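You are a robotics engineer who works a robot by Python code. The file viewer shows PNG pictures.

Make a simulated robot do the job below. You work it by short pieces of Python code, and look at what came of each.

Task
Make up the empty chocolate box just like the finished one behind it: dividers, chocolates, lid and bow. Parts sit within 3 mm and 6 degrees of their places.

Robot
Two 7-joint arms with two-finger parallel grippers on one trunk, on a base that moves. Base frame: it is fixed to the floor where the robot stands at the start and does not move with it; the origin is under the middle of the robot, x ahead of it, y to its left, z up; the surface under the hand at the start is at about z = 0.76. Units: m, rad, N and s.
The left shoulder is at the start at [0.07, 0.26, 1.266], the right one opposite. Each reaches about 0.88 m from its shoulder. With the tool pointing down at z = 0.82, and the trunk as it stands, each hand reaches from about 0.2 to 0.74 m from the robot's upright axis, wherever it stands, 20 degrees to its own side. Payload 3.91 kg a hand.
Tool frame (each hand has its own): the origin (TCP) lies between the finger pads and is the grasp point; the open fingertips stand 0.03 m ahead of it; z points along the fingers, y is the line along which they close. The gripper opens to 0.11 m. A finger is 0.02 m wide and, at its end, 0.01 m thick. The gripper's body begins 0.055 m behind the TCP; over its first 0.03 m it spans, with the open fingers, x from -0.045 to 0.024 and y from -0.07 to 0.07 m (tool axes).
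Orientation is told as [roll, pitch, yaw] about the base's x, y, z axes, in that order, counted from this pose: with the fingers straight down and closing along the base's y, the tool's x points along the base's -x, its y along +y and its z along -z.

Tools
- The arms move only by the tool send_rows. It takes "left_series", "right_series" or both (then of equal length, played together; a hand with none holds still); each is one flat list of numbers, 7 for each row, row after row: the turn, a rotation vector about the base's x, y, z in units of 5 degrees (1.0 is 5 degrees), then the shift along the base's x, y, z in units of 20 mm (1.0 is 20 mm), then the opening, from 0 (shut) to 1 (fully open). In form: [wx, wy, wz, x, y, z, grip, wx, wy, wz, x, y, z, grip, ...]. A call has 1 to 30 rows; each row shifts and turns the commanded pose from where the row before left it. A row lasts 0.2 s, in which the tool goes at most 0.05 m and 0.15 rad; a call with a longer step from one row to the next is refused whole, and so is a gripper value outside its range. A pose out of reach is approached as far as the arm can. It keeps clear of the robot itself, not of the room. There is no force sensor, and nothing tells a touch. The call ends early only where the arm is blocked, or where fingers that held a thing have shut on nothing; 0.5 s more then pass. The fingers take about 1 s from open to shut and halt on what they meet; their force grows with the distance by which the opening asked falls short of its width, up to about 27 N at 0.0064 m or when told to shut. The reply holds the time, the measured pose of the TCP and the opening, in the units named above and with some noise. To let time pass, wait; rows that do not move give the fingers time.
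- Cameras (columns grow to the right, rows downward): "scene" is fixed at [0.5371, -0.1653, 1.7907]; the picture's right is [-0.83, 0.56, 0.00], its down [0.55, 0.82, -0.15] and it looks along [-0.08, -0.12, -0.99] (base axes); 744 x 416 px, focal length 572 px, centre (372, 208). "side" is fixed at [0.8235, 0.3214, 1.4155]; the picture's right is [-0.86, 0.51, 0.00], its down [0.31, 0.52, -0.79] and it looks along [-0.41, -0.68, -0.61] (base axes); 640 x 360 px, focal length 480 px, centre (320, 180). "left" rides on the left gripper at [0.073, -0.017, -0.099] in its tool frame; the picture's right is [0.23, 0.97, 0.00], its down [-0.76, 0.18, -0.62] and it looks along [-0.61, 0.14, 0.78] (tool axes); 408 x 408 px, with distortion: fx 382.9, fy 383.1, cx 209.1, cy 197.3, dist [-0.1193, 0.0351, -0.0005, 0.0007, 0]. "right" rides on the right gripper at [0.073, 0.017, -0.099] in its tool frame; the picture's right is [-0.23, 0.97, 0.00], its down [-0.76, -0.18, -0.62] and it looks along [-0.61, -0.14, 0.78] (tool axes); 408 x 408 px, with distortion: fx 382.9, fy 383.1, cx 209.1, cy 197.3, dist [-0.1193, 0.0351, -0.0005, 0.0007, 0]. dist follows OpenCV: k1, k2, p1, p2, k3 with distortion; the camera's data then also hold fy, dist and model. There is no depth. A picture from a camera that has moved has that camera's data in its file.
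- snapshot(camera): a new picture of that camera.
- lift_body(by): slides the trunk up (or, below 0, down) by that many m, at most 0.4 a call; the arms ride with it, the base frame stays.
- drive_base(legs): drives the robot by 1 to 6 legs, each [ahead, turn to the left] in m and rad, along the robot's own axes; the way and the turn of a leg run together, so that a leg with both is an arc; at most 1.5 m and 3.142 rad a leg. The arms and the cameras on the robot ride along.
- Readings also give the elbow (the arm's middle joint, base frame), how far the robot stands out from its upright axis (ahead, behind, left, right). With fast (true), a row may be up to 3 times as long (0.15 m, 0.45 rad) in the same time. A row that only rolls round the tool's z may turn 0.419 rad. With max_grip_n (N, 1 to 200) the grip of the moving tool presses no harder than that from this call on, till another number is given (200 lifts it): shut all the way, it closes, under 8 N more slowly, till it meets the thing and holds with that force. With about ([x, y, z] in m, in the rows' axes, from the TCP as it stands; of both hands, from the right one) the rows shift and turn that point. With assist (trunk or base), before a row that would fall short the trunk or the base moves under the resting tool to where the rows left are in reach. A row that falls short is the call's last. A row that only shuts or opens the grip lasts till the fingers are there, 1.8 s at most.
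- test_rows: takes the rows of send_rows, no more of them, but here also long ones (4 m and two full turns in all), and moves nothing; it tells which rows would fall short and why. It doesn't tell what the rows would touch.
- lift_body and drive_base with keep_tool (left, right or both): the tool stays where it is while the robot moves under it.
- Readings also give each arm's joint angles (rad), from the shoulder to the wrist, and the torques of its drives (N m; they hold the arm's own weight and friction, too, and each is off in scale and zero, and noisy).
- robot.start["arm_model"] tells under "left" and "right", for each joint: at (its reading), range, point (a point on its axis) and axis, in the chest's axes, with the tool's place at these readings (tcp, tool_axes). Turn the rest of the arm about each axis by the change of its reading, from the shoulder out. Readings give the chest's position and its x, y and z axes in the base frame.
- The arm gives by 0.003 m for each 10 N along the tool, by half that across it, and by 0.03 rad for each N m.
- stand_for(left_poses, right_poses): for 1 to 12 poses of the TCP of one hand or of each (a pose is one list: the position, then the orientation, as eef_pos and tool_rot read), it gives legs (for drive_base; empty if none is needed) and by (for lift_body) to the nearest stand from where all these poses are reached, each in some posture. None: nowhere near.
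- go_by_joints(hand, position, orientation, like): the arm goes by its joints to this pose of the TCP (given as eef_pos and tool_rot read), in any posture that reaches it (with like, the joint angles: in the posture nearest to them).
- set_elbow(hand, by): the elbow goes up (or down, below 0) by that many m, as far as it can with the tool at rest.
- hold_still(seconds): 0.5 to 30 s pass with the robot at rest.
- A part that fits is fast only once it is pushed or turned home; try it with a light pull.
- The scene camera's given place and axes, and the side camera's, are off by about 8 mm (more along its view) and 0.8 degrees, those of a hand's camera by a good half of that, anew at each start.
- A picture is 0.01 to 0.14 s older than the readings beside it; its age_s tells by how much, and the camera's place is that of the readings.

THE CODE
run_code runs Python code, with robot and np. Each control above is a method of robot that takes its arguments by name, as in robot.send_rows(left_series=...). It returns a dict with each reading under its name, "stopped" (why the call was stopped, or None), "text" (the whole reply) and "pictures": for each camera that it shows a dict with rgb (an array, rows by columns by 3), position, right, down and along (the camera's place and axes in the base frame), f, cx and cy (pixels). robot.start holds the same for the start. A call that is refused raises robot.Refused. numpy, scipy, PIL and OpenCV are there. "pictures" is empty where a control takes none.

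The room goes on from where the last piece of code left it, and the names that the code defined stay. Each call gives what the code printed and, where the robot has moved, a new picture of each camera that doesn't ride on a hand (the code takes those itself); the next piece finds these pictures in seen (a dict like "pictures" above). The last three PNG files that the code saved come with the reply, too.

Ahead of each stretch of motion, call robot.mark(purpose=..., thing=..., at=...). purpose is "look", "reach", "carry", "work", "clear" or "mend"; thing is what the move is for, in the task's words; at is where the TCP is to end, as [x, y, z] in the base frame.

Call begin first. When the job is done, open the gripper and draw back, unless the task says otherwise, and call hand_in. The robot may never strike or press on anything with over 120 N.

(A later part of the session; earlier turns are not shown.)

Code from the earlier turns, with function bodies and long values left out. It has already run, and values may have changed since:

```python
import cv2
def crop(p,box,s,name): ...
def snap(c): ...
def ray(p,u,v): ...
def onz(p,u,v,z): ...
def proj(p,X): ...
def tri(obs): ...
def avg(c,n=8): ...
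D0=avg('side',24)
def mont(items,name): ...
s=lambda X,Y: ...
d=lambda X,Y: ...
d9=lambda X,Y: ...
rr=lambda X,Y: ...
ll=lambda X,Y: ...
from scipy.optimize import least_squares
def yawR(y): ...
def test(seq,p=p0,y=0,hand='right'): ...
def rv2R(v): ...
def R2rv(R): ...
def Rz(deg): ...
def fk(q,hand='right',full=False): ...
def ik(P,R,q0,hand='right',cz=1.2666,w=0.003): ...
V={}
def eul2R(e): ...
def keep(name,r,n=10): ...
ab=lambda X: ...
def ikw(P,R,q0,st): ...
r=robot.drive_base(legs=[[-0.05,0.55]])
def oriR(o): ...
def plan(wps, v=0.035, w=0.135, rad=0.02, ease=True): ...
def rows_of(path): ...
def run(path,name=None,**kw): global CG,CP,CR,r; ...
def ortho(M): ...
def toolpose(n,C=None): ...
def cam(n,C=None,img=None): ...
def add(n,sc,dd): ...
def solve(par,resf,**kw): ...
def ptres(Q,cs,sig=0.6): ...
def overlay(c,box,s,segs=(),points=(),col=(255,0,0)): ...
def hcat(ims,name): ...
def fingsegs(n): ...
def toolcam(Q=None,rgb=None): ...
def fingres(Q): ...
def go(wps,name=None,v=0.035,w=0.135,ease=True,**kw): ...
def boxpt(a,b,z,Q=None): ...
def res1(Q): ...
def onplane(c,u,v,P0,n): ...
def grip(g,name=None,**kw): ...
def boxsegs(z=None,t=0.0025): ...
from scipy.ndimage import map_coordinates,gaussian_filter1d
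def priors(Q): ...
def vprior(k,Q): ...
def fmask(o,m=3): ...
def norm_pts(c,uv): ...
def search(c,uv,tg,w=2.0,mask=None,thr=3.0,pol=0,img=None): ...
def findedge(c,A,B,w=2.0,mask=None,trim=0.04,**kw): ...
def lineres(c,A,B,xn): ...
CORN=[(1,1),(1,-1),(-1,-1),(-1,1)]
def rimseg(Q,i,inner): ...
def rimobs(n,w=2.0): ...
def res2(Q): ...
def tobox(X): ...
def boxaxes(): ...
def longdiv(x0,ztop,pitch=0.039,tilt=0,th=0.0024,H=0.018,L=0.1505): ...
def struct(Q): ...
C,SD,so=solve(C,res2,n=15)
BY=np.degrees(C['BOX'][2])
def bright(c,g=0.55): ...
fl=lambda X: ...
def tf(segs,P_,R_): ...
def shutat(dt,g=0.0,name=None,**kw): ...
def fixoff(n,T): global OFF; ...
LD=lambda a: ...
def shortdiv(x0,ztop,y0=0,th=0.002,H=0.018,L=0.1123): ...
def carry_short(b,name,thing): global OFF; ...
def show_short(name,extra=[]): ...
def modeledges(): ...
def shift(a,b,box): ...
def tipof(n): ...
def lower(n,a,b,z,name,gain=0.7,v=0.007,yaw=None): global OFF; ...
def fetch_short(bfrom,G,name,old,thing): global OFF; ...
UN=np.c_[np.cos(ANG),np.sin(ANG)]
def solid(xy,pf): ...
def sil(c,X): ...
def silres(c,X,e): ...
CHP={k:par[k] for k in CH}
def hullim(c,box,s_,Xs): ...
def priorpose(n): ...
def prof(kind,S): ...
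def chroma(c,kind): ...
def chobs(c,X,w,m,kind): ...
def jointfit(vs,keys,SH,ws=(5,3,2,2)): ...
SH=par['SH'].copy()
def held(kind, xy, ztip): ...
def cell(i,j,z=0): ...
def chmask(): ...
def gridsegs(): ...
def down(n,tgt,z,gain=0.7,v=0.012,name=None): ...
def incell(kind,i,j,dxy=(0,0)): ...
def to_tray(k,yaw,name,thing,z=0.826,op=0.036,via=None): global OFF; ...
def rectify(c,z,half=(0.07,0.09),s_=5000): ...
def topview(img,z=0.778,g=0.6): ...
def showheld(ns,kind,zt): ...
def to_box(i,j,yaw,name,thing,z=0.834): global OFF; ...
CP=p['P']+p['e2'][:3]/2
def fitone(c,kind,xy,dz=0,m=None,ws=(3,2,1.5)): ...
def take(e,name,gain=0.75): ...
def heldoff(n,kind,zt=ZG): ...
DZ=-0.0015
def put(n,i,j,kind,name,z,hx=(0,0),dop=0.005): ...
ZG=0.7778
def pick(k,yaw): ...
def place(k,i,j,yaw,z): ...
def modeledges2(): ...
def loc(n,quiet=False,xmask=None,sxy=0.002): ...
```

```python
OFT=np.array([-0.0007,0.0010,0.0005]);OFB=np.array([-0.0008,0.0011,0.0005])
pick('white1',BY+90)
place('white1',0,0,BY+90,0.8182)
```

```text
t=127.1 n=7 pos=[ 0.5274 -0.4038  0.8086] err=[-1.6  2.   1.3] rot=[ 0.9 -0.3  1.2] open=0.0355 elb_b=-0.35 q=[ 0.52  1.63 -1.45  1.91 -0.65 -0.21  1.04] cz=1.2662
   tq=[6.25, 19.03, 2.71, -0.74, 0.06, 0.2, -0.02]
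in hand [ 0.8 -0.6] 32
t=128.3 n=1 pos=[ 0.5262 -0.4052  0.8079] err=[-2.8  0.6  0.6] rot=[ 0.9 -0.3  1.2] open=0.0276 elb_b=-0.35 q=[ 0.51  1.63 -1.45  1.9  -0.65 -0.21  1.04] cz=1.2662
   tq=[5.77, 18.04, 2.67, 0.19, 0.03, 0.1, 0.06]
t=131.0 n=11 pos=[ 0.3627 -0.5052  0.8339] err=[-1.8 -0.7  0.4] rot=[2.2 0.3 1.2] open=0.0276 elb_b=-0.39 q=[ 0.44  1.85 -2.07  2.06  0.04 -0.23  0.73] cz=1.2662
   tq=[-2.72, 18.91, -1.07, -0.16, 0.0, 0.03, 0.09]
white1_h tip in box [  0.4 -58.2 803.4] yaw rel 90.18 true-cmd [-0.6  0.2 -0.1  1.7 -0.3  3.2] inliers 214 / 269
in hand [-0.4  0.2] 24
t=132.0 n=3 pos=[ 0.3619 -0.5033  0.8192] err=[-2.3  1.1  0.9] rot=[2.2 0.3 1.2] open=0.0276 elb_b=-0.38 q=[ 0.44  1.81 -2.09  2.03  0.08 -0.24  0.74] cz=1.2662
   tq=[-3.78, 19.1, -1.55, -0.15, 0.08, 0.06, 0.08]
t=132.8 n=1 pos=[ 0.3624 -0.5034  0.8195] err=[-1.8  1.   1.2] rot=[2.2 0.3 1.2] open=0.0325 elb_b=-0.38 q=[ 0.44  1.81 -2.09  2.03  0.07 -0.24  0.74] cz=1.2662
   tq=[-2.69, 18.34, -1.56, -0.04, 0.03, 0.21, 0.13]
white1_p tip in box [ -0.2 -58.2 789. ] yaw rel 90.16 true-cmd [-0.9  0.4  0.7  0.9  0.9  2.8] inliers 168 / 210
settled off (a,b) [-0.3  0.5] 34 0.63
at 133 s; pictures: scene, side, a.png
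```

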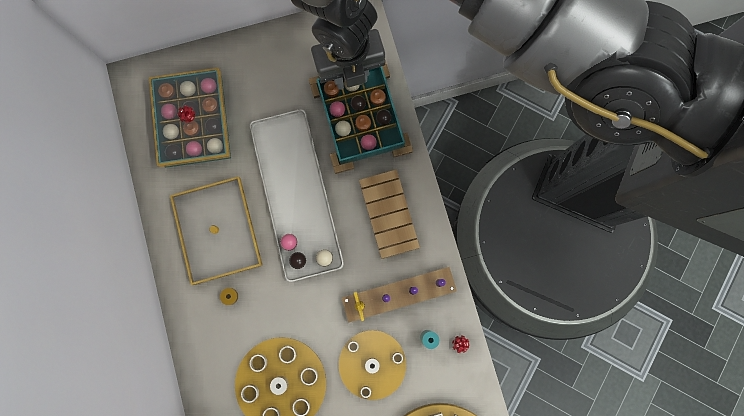

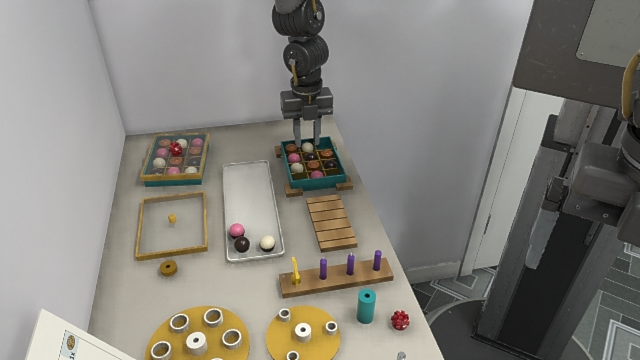

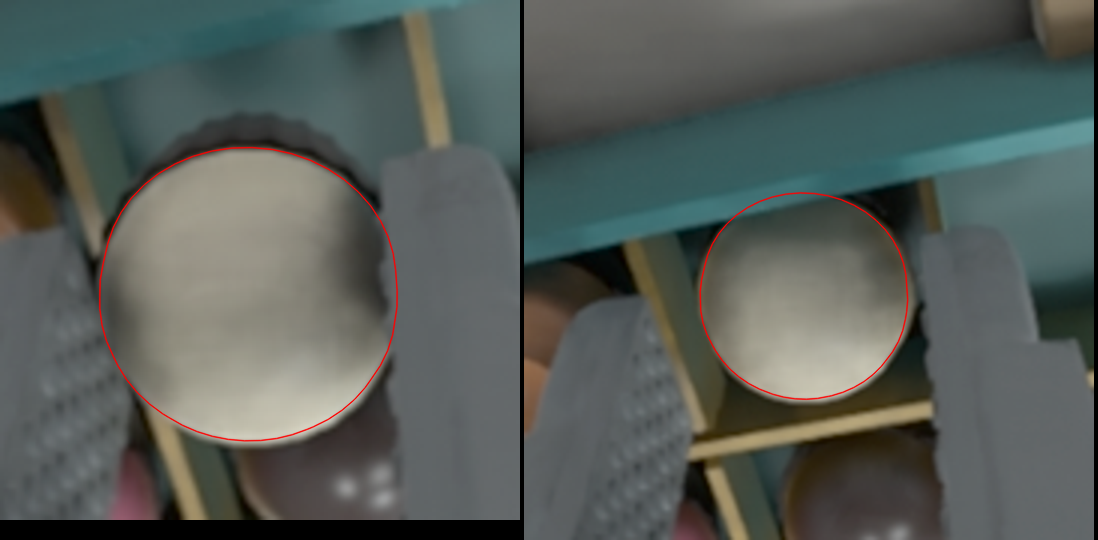

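```python
CHP['pink3']=CHP['pink3']+[0,-0.0005]
pick('pink3',BY+90)
place('pink3',0,-1,BY+90,0.8219)
```

```text
t=135.9 n=13 pos=[ 0.6154 -0.3289  0.8085] err=[-2.2 -0.4  1.2] rot=[2.2 0.3 1.2] open=0.0358 elb_b=-0.30 q=[ 0.7   1.4  -1.28  1.71 -1.01 -0.2   1.1 ] cz=1.267
   tq=[12.42, 16.76, 4.57, -0.34, 0.06, 0.13, 0.0]
in hand [-0.8  0.2] 40
t=137.3 n=1 pos=[ 0.6155 -0.3292  0.8081] err=[-2.1 -0.7  0.8] rot=[2.2 0.3 1.2] open=0.0277 elb_b=-0.30 q=[ 0.7   1.4  -1.28  1.71 -1.01 -0.2   1.1 ] cz=1.2669
   tq=[12.54, 15.78, 4.31, -0.28, 0.07, 0.16, 0.01]
t=141.1 n=16 pos=[ 0.3257 -0.4918  0.8348] err=[-2.5  0.4  1.3] rot=[2.2 0.3 1.2] open=0.0277 elb_b=-0.40 q=[ 0.54  1.85 -2.26  2.13  0.14 -0.3   0.65] cz=1.2648
   tq=[-5.28, 17.88, -1.47, 0.87, -0.06, 0.09, 0.09]
pink3_h tip in box [-37.8 -58.8 804.1] yaw rel 90.13 true-cmd [-0.7 -0.3  0.6  1.5  0.3  2.2] inliers 149 / 219
in hand [-1.8  0.1] 26
t=142.1 n=3 pos=[ 0.3265 -0.4934  0.8213] err=[-1.2 -0.6 -0.1] rot=[4.4 0.6 2.3] open=0.0277 elb_b=-0.39 q=[ 0.46  1.79 -2.24  2.1   0.2  -0.31  0.67] cz=1.2652
   tq=[-3.44, 18.75, -2.33, 0.32, -0.12, 0.18, 0.07]
t=142.7 n=1 pos=[ 0.3264 -0.4915  0.8217] err=[-1.3  1.3  0.3] rot=[ 1.9 -3.8  3.2] open=0.033 elb_b=-0.38 q=[ 0.46  1.79 -2.24  2.1   0.21 -0.32  0.67] cz=1.2652
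   tq=[-4.75, 18.0, -2.32, 0.81, 0.04, 0.13, 0.07]
pink3_p tip in box [-37.6 -59.4 791. ] yaw rel 90.28 true-cmd [-0.3 -0.4 -0.4 -0.5 -3.3  4.9] inliers 107 / 171
settled off (a,b) [-2.2  0.7] 28 0.31
at 143 s; pictures: scene, side, a.png
```

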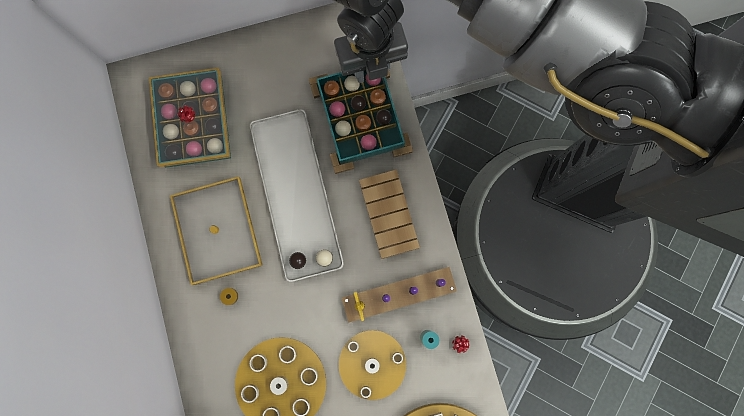

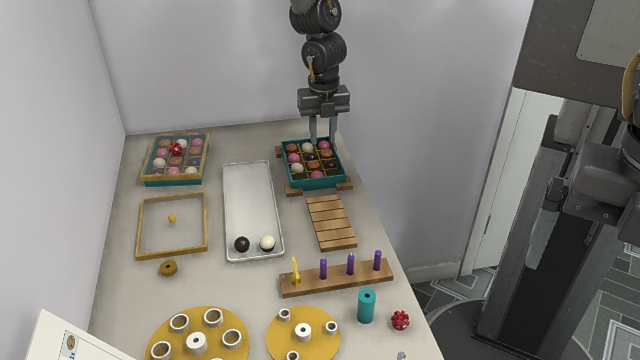

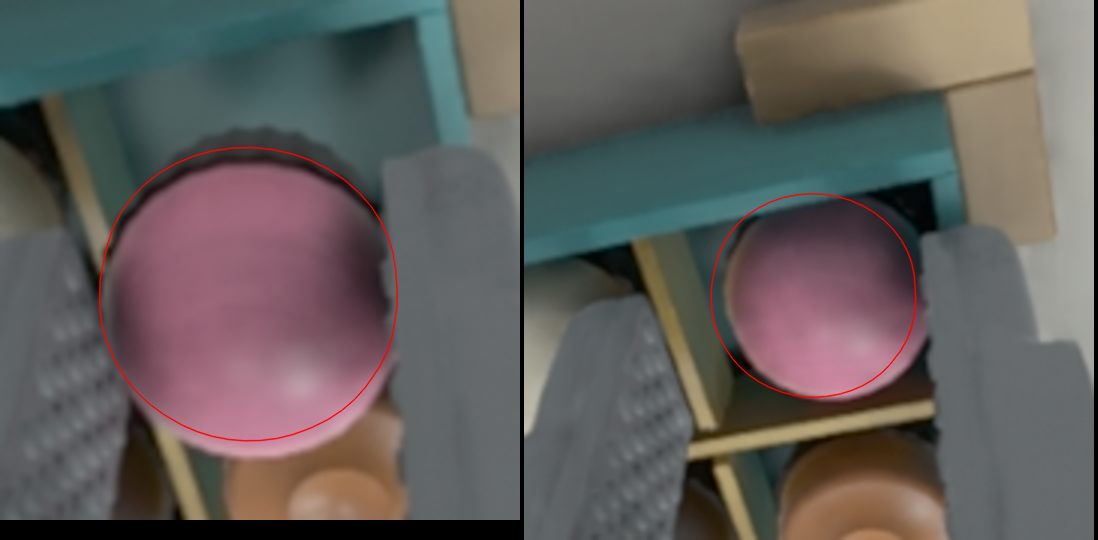

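```python
n='pink3_p';loc(n,xmask=chmask());c=cam(n)
x,n_,e=fitone(c,'pink',cell(0,-1)[:2],DZ,fmask(V[n]['open'],1),(7,4,2));print((tobox(np.r_[x,0])-tobox(cell(0,-1)))[:2])
cb=bright(c,0.7);cb['rgb']=cb['rgb'].copy()
im=overlay(cb,(20,30,290,250),4,gridsegs())
for X in [solid(x,[(r_,z+DZ) for r_,z in prof('pink',SH)]),incell('car',1,-1),incell('white',0,0)]:
    h=cv2.convexHull(((proj(c,X)-(20,30))*4*16).astype(np.int32));cv2.polylines(im,[h],True,(255,255,0),1,cv2.LINE_AA,4)
hcat([im],'a.png')
```

```text
pink3_p tip in box [-37.6 -59.4 791. ] yaw rel 90.28 true-cmd [-0.3 -0.4 -0.4 -0.5 -3.3  4.9] inliers 107 / 171
[-2.2  0.7]
at 143 s; pictures: a.png
```

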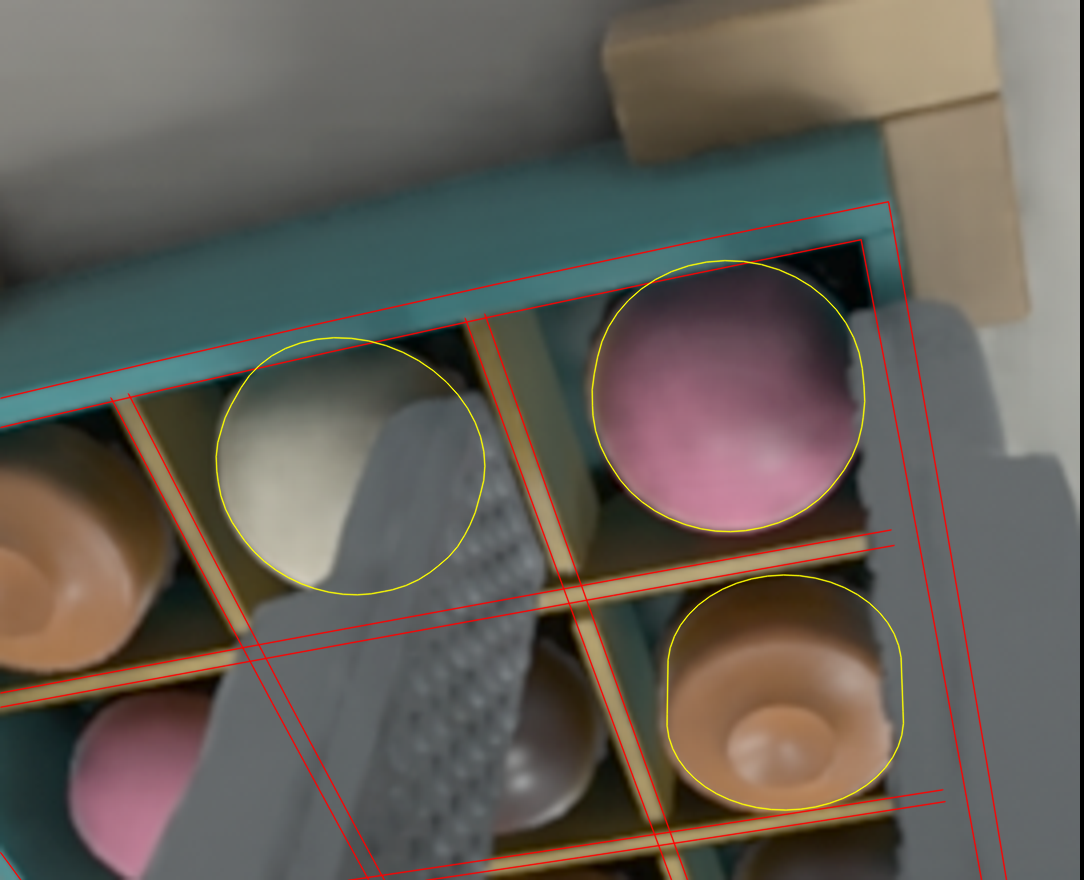

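```python
OFT=np.array([-0.0007,0.0002,0.0005]);OFB=np.array([-0.0008,0.0008,0.0005])
pick('dark3',BY+90)
Sx=avg('scene',24)
def scenecal(img):
    Q=dict(C);E=modeledges2();im=img['rgb'].astype(float);ch=[im[...,1]-im[...,0],im[...,0]];x=C['S']+np.r_[0.0013,0.0017,0,0,0,0];x0=x.copy()
    for w in(1.25,1,1):
        Q['S']=x;c=cam('S',Q,img);eo=[]
        for A,B,ins,k in E[8:]:
            uv=findedge(c,A,B,w,None,pol=-np.sign(np.cross(B-A,ins)[2]),img=ch[k])
            if len(uv)>=3:eo.append((A-ins*0.35,B-ins*0.35,norm_pts(c,uv)))
        def f(x):
            Q['S']=x;c=cam('S',Q,img);return np.concatenate([(x-x0)/np.r_[0.003,0.003,0.002,1e-4,1e-4,0.005]]+[np.arctan(2*lineres(c,A,B,xn)) for A,B,xn in eo])
        x=least_squares(f,x,x_scale=0.001).x
    Q['S']=x;return cam('S',Q,img)
def topview(c,z=0.780,g=0.6):
    im=rectify(bright(c,g),z)
    for i in range(4):
        for j in(-1,0,1):
            a,b,_=tobox(cell(i,j));cv2.circle(im,(int((70-a)*5*16),int((b+90)*5*16)),int(14.2*5*16),(255,0,0),1,cv2.LINE_AA,4)
    for a in(-19.1,19.1):cv2.line(im,(int((70-a)*5),0),(int((70-a)*5),900),(0,0,255),1)
    for b in(-38.2,0,38.2):cv2.line(im,(0,int((90+b)*5)),(700,int((90+b)*5)),(0,0,255),1)
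    return im
cSx=scenecal(Sx)
hcat([topview(cSx)]+showheld(['dark3_g'],'dark',ZG),'a.png')
```

```text
t=146.0 n=14 pos=[ 0.6213 -0.2927  0.8074] err=[-1.4 -0.2  0.1] rot=[ 2.5 -1.9  3.2] open=0.036 elb_b=-0.27 q=[ 0.8   1.33 -1.34  1.72 -1.07 -0.24  1.18] cz=1.2672
   tq=[14.73, 14.24, 4.49, 0.9, 0.13, 0.04, 0.12]
t=147.1 n=1 pos=[ 0.6215 -0.2927  0.807 ] err=[-1.2 -0.2 -0.3] rot=[2.5 1.3 2.2] open=0.0279 elb_b=-0.27 q=[ 0.8   1.33 -1.34  1.72 -1.07 -0.24  1.18] cz=1.2672
   tq=[15.08, 14.17, 4.61, 0.79, -0.03, 0.14, 0.07]
at 147 s; pictures: scene, side, a.png
```

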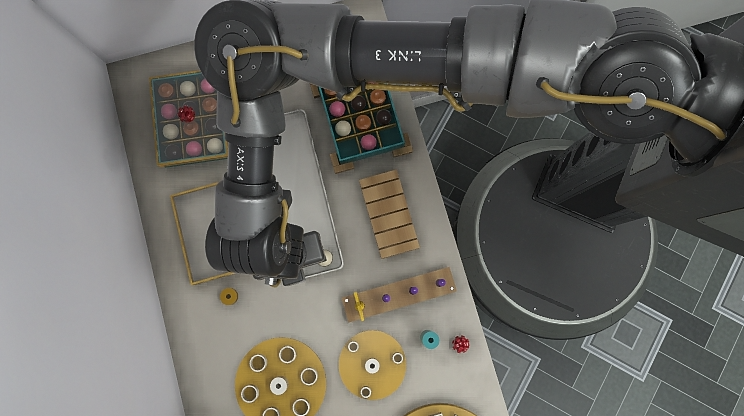

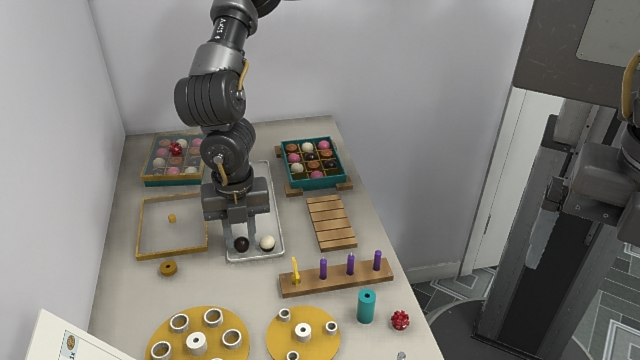

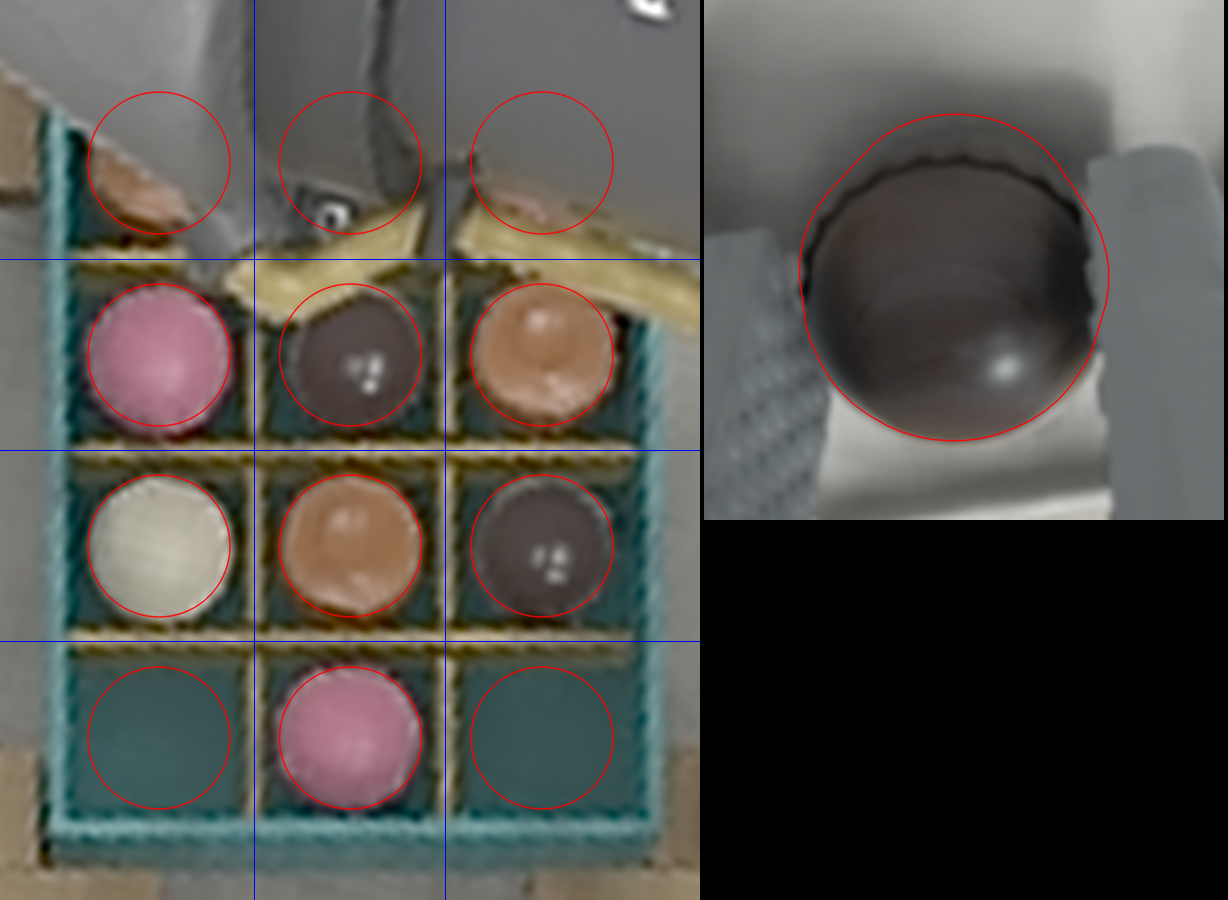

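```python
def darkoff(n):
    pr=lambda n:gaussian_filter1d(V[n]['rgb'][101:118,186:198,1].astype(float).mean(1),0.7)
    def mn(x): j=x.argmin();return j+0.5*(x[j-1]-x[j+1])/(x[j-1]-2*x[j]+x[j+1])
    return -(mn(pr(n))-mn(pr('dark2_g')))*0.00043
print(darkoff('dark3_g'))
to_box(3,1,BY+90,'dark3_h','dark chocolate');assert r['right_opening']>0.027
im=put('dark3_h',3,1,'dark','dark3_p',0.8226,(-0.0011,0))
hcat(showheld(['dark3_h'],'dark',ZG)+[im],'a.png')
```

```text
-0.0017835258738584403
t=150.1 n=12 pos=[ 0.4345 -0.4101  0.8326] err=[-3.1 -2.7 -0.9] rot=[2.5 1.3 4.2] open=0.0279 elb_b=-0.38 q=[ 0.56  1.77 -1.72  2.17 -0.44 -0.38  1.02] cz=1.2667
   tq=[2.3, 17.66, 1.71, 1.38, -0.06, 0.17, 0.11]
dark3_h tip in box [ 38.5  55.1 803. ] yaw rel 90.40 true-cmd [-1.4 -1.5 -0.5  0.5  0.3  7. ] inliers 102 / 182
t=150.8 n=1 pos=[ 0.4357 -0.4073  0.8228] err=[-2.  -0.8 -0.3] rot=[2.5 1.3 2.2] open=0.0279 elb_b=-0.37 q=[ 0.56  1.74 -1.73  2.15 -0.43 -0.39  1.02] cz=1.267
   tq=[2.96, 17.92, 1.04, 1.16, -0.06, 0.09, 0.03]
t=151.5 n=1 pos=[ 0.4365 -0.4062  0.8231] err=[-1.2  0.3  0. ] rot=[2.5 1.3 4.2] open=0.0329 elb_b=-0.37 q=[ 0.56  1.74 -1.73  2.15 -0.43 -0.39  1.02] cz=1.2671
   tq=[2.96, 17.49, 1.8, 1.24, -0.07, 0.25, 0.07]
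dark3_p tip in box [ 38.7  57.9 792.2] yaw rel 90.28 true-cmd [-0.5  0.1 -0.9  1.   0.6  4.9] inliers 110 / 158
at 152 s; pictures: scene, side, a.png
```

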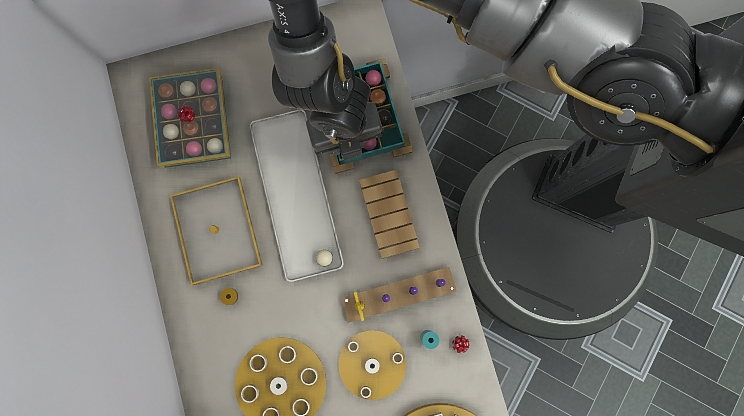

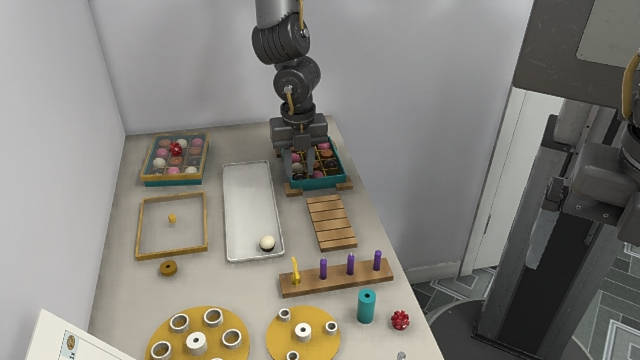

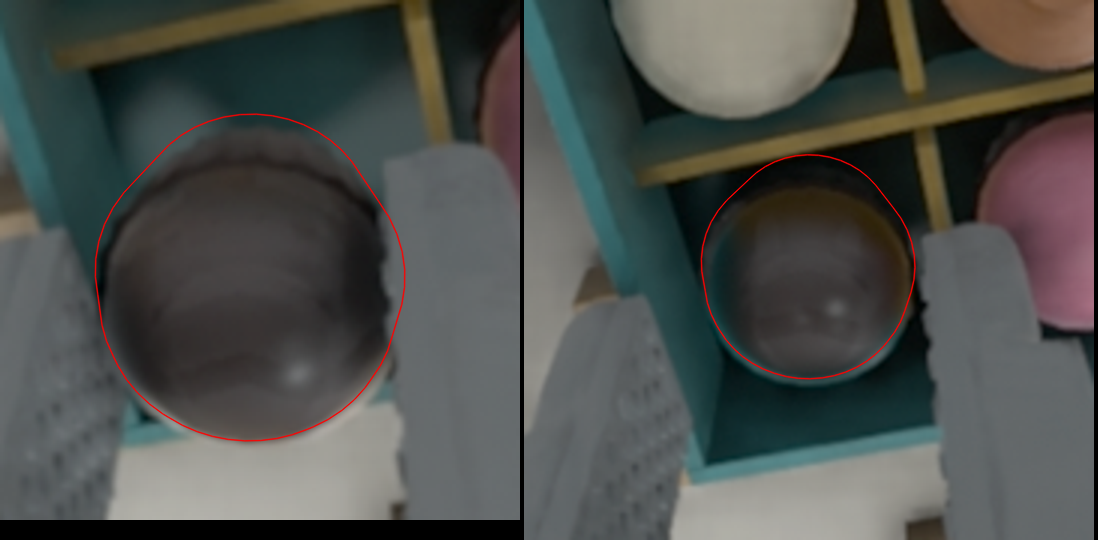

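```python
OFT=np.array([-0.0008,-0.0005,0.0003]);OFB=np.array([-0.0008,-0.0002,0.0002])
pick('white3',BY+90)
Sx=avg('scene',24);cSx=scenecal(Sx);tv=topview(cSx)
to_box(3,-1,BY+90,'white3_h','white chocolate');assert r['right_opening']>0.0265
hx=heldoff('white3_h','white',ZG)
hcat([tv]+showheld(['white3_h'],'white',ZG),'a.png')
```

```text
t=153.8 n=9 pos=[ 0.5793 -0.2688  0.8087] err=[-1.8 -0.2  1.2] rot=[2.5 1.3 2.2] open=0.036 elb_b=-0.27 q=[ 0.76  1.33 -1.34  1.89 -1.08 -0.33  1.33] cz=1.2671
   tq=[13.54, 13.99, 4.42, 0.93, 0.14, 0.07, 0.07]
in hand [ 0.1 -1.5] 35
t=155.0 n=1 pos=[ 0.5792 -0.2696  0.8078] err=[-1.9 -1.   0.3] rot=[2.5 1.3 2.2] open=0.0277 elb_b=-0.27 q=[ 0.76  1.33 -1.34  1.89 -1.08 -0.33  1.32] cz=1.267
   tq=[14.7, 13.83, 4.35, 1.01, -0.05, 0.14, 0.03]
t=158.1 n=13 pos=[ 0.3636 -0.3823  0.834 ] err=[-1.4 -0.4  0.2] rot=[3.2 3.2 2.3] open=0.0277 elb_b=-0.37 q=[ 0.47  1.74 -1.88  2.35 -0.2  -0.61  0.94] cz=1.2645
   tq=[0.93, 16.45, 0.09, 2.33, -0.06, 0.08, 0.07]
white3_h tip in box [-38.7  57.4 803.8] yaw rel 90.10 true-cmd [-1.2 -0.2 -0.   2.2  2.3  1.7] inliers 126 / 183
in hand [-0.3 -0.1] 25
at 158 s; pictures: scene, side, a.png
```

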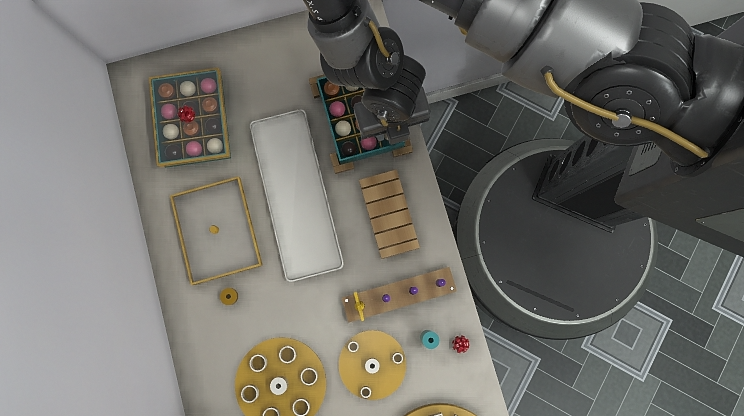

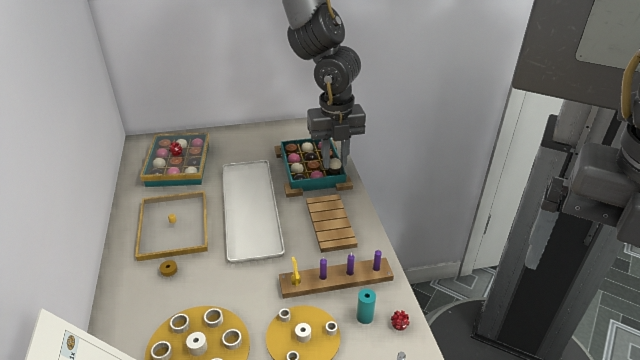

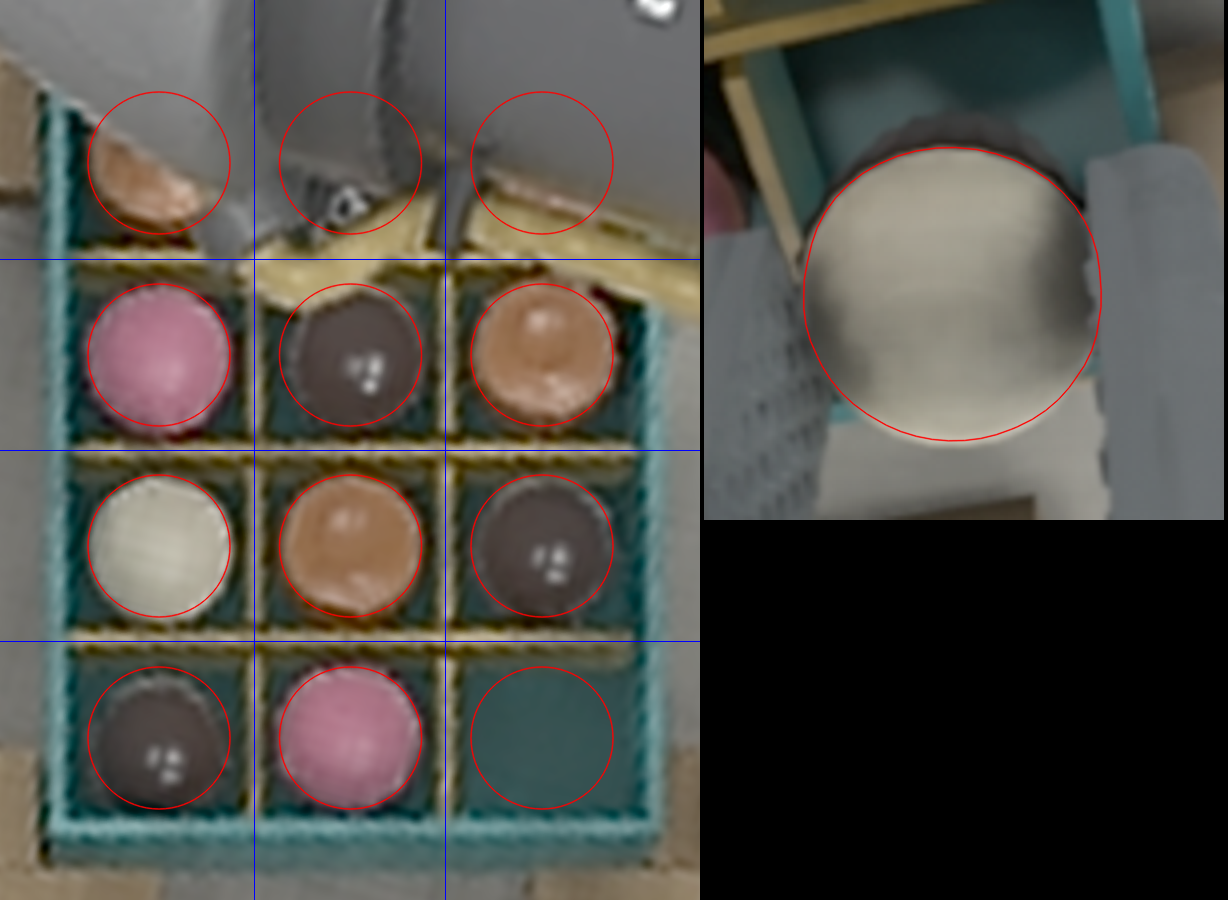

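```python
P_,R_=toolpose('white3_h');tgt=cell(3,-1)-R_@np.r_[hx[0]-0.0003,0,0]
e=tgt-tipof('white3_h');e[2]=0;X=CP+0.5*e
run(plan([(X-[0,0,0.005],None,None),(np.r_[X[:2],0.8226],None,None)],v=0.008),'white3_d');loc('white3_d',xmask=chmask())
e=tgt-tipof('white3_d');print('left',e[:2]*1000)
assert np.linalg.norm(e[:2])<0.0012
grip(r['right_opening']+0.005,'white3_p');loc('white3_p',xmask=chmask());c=cam('white3_p')
x,n_,e=fitone(c,'white',cell(3,-1)[:2],DZ,fmask(V['white3_p']['open'],1),(7,4,2));print('settled',(tobox(np.r_[x,0])-tobox(cell(3,-1)))[:2],n_,e)
hcat([hullim(bright(c,0.7),(0,0,300,240),3,[incell('white',3,-1),incell('pink',3,0),incell('dark',3,1),incell('dark',2,-1),incell('car',2,0)])],'a.png')
mont([(V['v1'],(150,60,340,200),5),(V['v2'],(295,155,335,195),10)],'b.png')
for k in C:
    if k.startswith(('Xlid','Xstud','Xfin')):print(k,C[k],tobox(C[k]))
```

```text
t=159.1 n=3 pos=[ 0.3632 -0.3839  0.8239] err=[-1.9 -1.7  1.3] rot=[4.1 2.8 4.3] open=0.0277 elb_b=-0.37 q=[ 0.47  1.71 -1.89  2.32 -0.18 -0.61  0.93] cz=1.2645
   tq=[0.41, 17.34, -0.03, 2.96, -0.09, 0.06, 0.13]
white3_d tip in box [-37.7  57.3 792.1] yaw rel 90.10 true-cmd [-0.4 -0.3 -0.5  2.4  1.8  1.7] inliers 130 / 178
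left [-0.6671 -0.2351]
t=159.7 n=1 pos=[ 0.3629 -0.3838  0.8238] err=[-2.2 -1.6  1.2] rot=[-1.3 -3.8  1.2] open=0.0328 elb_b=-0.37 q=[ 0.46  1.71 -1.9   2.32 -0.17 -0.62  0.93] cz=1.2645
   tq=[0.29, 16.75, -0.23, 2.7, 0.07, 0.14, 0.03]
white3_p tip in box [-37.8  57.3 792.2] yaw rel 90.15 true-cmd [-0.7 -0.2 -0.4 -2.4 -3.   2.6] inliers 120 / 183
settled [1.1 0. ] 40 0.5413441100687475
Xlid nr [ 0.6283 -0.4777  0.7749] [242.5  51.3 774.9]
Xlid fr [ 0.7458 -0.5171  0.7749] [366.5  51.5 774.9]
Xlid fl [ 0.7982 -0.3623  0.7749] [366.6 214.9 774.9]
Xlid nl [ 0.6795 -0.3235  0.7749] [241.8 213.8 774.9]
Xstud [ 0.7125 -0.4206  0.7874] [304.  132.3 787.4]
Xfin nr [ 0.548  -0.66    0.7949] [ 224.7 -147.1  794.9]
Xfin fr [ 0.6605 -0.7156  0.7949] [ 349.  -163.9  794.9]
Xfin fl [ 0.7323 -0.5697  0.7949] [370.5  -2.7 794.9]
Xfin nl [ 0.6194 -0.5135  0.7949] [245.5  14.5 794.9]
at 160 s; pictures: scene, side, a.png, b.png
```

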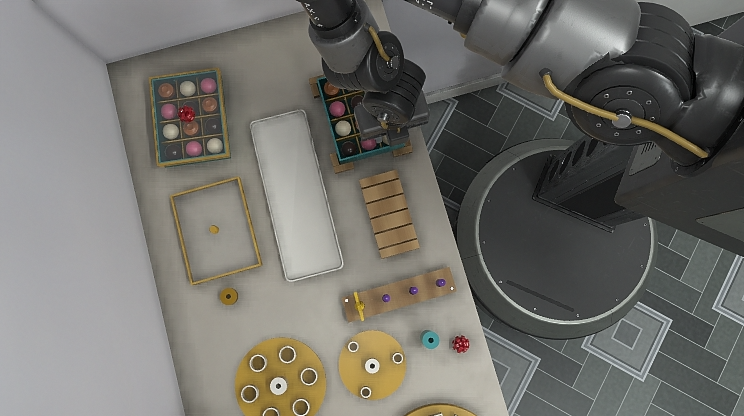

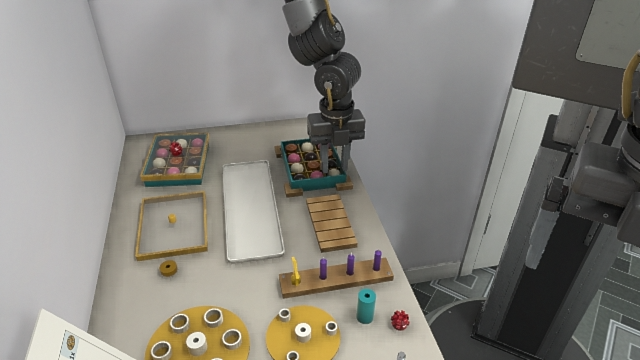

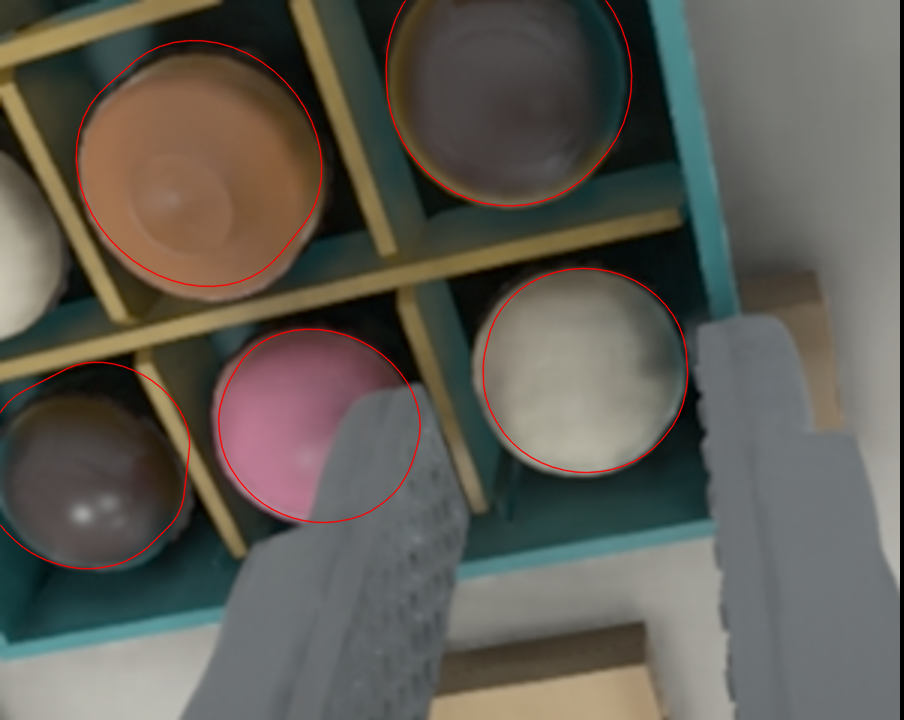

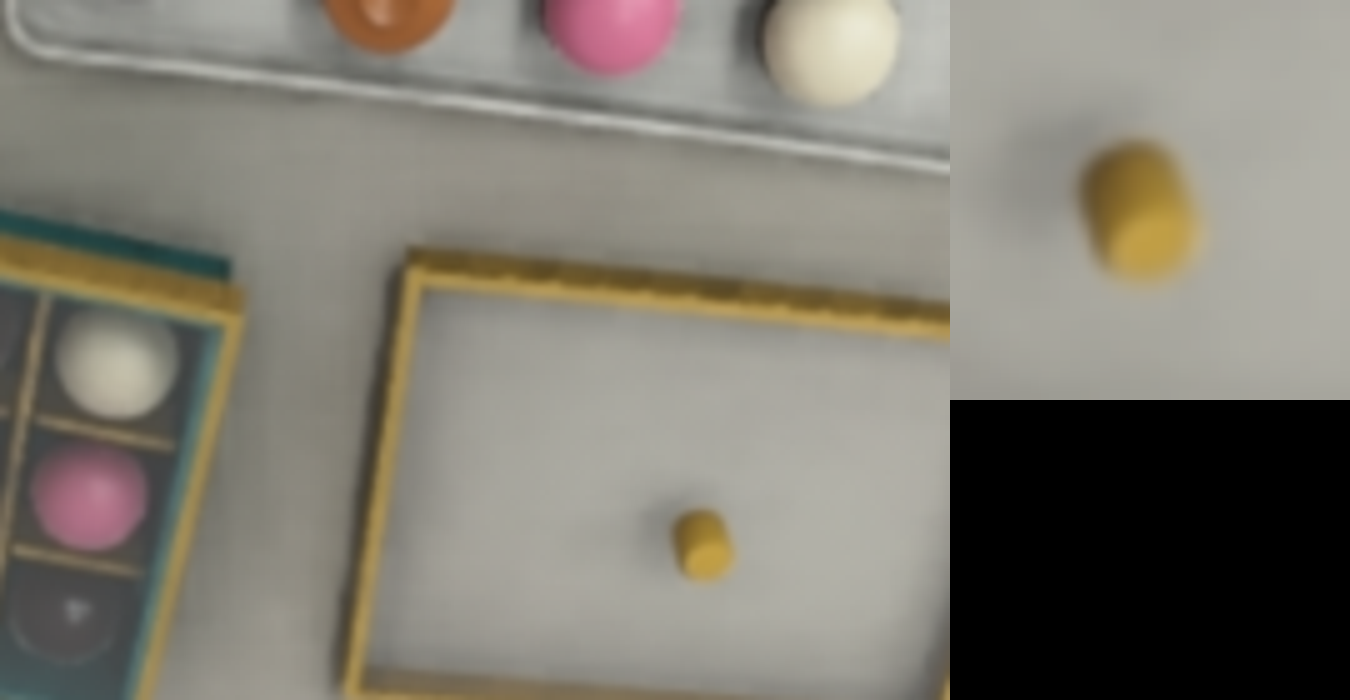

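```python
OFF=np.array([-0.0008,-0.0003,0.0003]);H0=CP+OFF;G=np.array([0.7127,-0.4203,0.848])
robot.mark(purpose='reach',thing='lid',at=[0.7127,-0.4203,0.807])
path=plan([(np.array(a)-OFF,b,c_) for a,b,c_ in[(H0+[0,0,0.012],None,None),(H0+[0.025,-0.003,0.032],None,None),(G+[-0.025,0.003,0.015],BY+90,0.026),(G,None,None)]],v=0.04)
t=robot.test_rows(right_series=rows_of(path+[(G-[0,0,0.042],path[-1][1],0.2)]))['text'];print(t);assert 'every' in t
run(path,'L1');priorpose('L1')
LID=np.array([0.7129,-0.4202,C['BOX'][2],0.0623,0.0815,0.775,0.004])
def lidpt(L,a,b,dz=0):
    x,y,t=L[:3];return np.array([x+a*np.cos(t)-b*np.sin(t),y+a*np.sin(t)+b*np.cos(t),L[5]+dz])
def lidseg(L,i,inn,dz=0): return [lidpt(L,a*(L[3]-inn*L[6]),b*(L[4]-inn*L[6]),dz) for a,b in(CORN[i],CORN[(i+1)%4])]
def circ(cn,r_): q=np.c_[cn[:2]+r_*UN[::3],np.full(16,cn[2])];return [(q[i],q[(i+1)%16]) for i in range(16)]
def lidsegs(L): return [lidseg(L,i,inn) for i in range(4) for inn in(0,1)]+circ(lidpt(L,0,0),0.006)+circ(lidpt(L,0,0,0.013),0.006)
hcat([overlay(cam('L1'),(0,0,408,300),3,lidsegs(LID))],'a.png')
Sx=avg('scene',24);Dx=avg('side',24)
```

```text
every row is in reach
t=162.4 n=11 pos=[ 0.7103 -0.4199  0.849 ] err=[-3.2  0.1  1.3] rot=[ 0.9 -0.3  1.2] open=0.0266 elb_b=-0.28 q=[ 0.84  1.37 -1.21  1.18 -1.18  0.01  0.67] cz=1.2664
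   tq=[14.81, 16.14, 4.33, -1.62, 0.12, 0.06, 0.03]
at 162 s; pictures: scene, side, a.png
```

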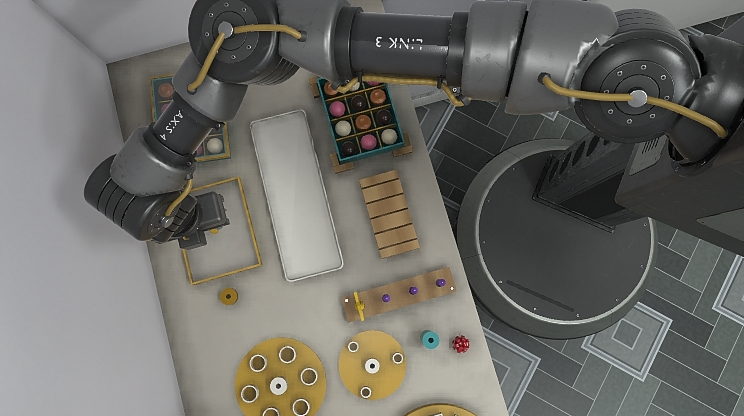

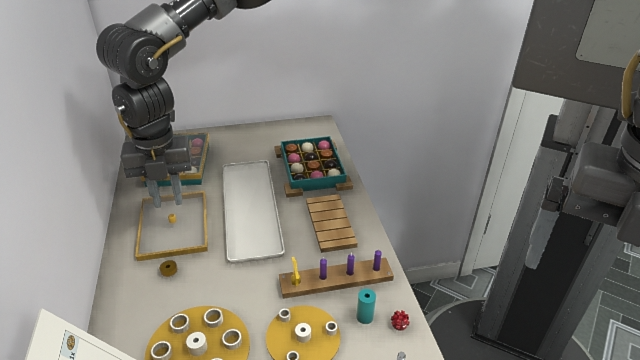

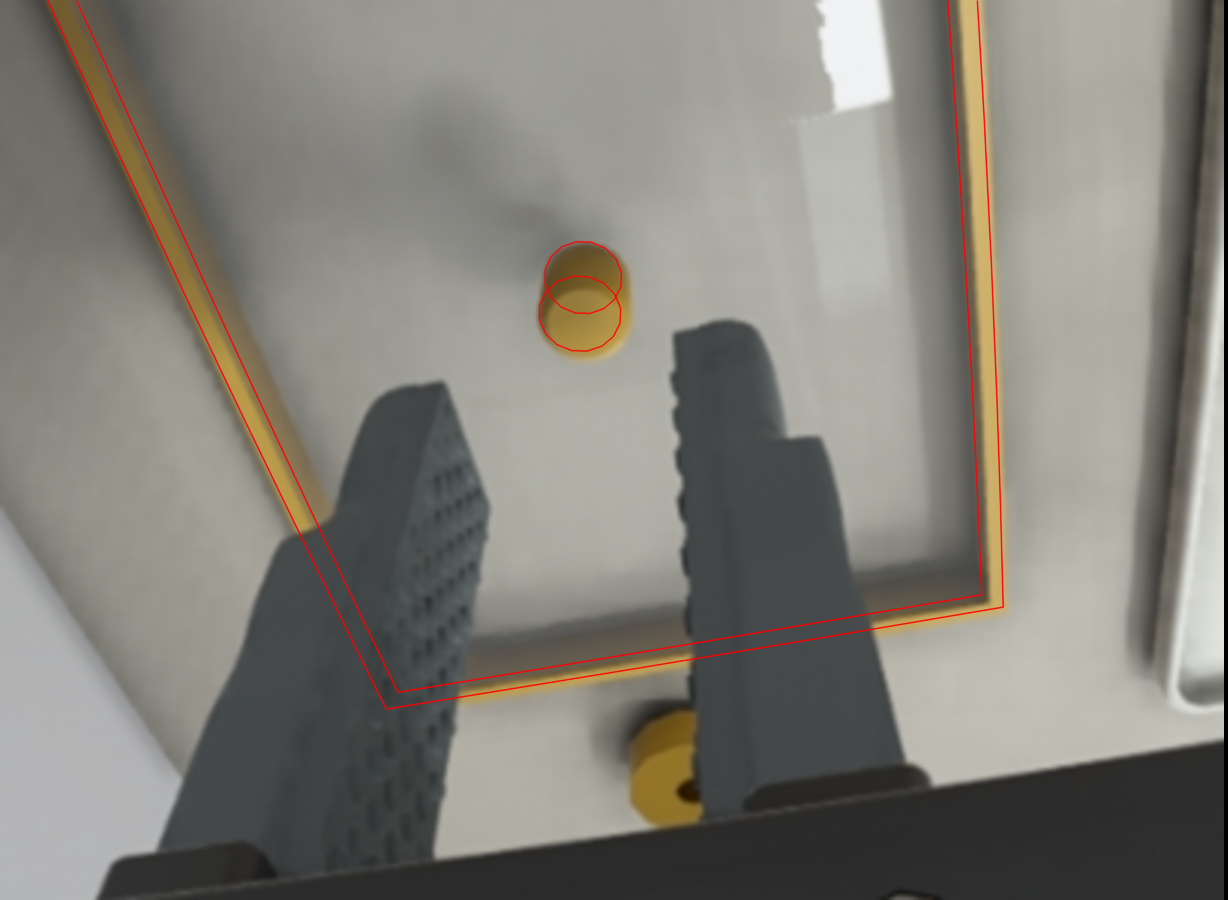

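```python
def gold(c): im=c['rgb'].astype(float);return im[...,0]-im[...,2]
def lidobs(c,L,w,m,inns=(0,1)):
    o=[]
    for i in range(4):
        e=[lidseg(L,i,k) for k in(0,1)]
        for inn in inns:
            A,B=e[inn];ins=e[1-inn][0]-A;uv=findedge(c,A,B,w,m,pol=-np.sign(np.cross(B-A,ins)[2]),img=gold(c))
            if len(uv)>=4:o.append((i,inn,norm_pts(c,uv)))
    return o
studX=lambda L,S:solid(L[:2],[(S[0],L[5]),(S[0],L[5]+S[1]-0.001),(S[0]-0.001,L[5]+S[1])])
LID[6]=0.003;STUD=np.array([0.0065,0.014]);vs=['L1','v0','v1','v2']
par={'L':LID.copy(),'ST':STUD.copy(),**{n:C[n] for n in vs}}
for w in(4,2,1.5):
    ob={n:(lidobs(cam(n,{**C,**par}),par['L'],w,fmask(V[n]['open'])),chobs(cam(n,{**C,**par}),studX(par['L'],par['ST']),w,fmask(V[n]['open']),'car')) for n in vs}
    def f(Q):
        o=[(Q['L']-LID)/np.r_[0.003,0.003,0.02,0.003,0.003,0.003,0.003],(Q['ST']-STUD)/0.003,[(Q['L'][4]-Q['L'][3]-0.0191)/0.0001]]
        for n in vs:
            c=cam(n,{**C,**Q});wt=1.5 if n=='L1' else 0.5
            o+=[(Q[n]-C[n])/np.r_[[0.0002 if n=='L1' else 0.0012]*2,0.0004,[0.001]*3],wt*silres(c,studX(Q['L'],Q['ST']),ob[n][1])]+[wt*lineres(c,*lidseg(Q['L'],i,inn),xn) for i,inn,xn in ob[n][0]]
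        return np.concatenate(o)
    par,sd,so=solve(par,f,n=10)
print(par['L'],sd['L'],par['ST'],np.degrees(par['L'][2])-BY,np.sqrt(np.mean(so.fun**2)))
LID=par['L'];STUD=par['ST'];C['L1']=par['L1'];print('stud - tip',(LID[:2]-tipof('L1')[:2])*1000,tipof('L1'))
def lidsegs(L): return [lidseg(L,i,inn) for i in range(4) for inn in(0,1)]+circ(lidpt(L,0,0),STUD[0])+circ(lidpt(L,0,0,STUD[1]),STUD[0]-0.001)
c=bright(cam('L1'),0.8)
hcat([overlay(c,(170,70,225,130),7,lidsegs(LID)),overlay(c,(275,160,345,225),7),overlay(c,(55,110,125,190),6)],'a.png')
mont([(D0,(130,215,215,265),8),(D0,(135,160,215,192),8)],'b.png')
```

```text
[ 0.7137 -0.4181 -0.3258  0.0637  0.0828  0.7732  0.0034] [0.0003 0.0003 0.0013 0.0002 0.0002 0.0008 0.0001] [0.0068 0.0126] -0.04070526115307871 0.3320436731567989
stud - tip [1.2219 1.4946] [ 0.7124 -0.4196  0.8186]
at 162 s; pictures: a.png, b.png
```

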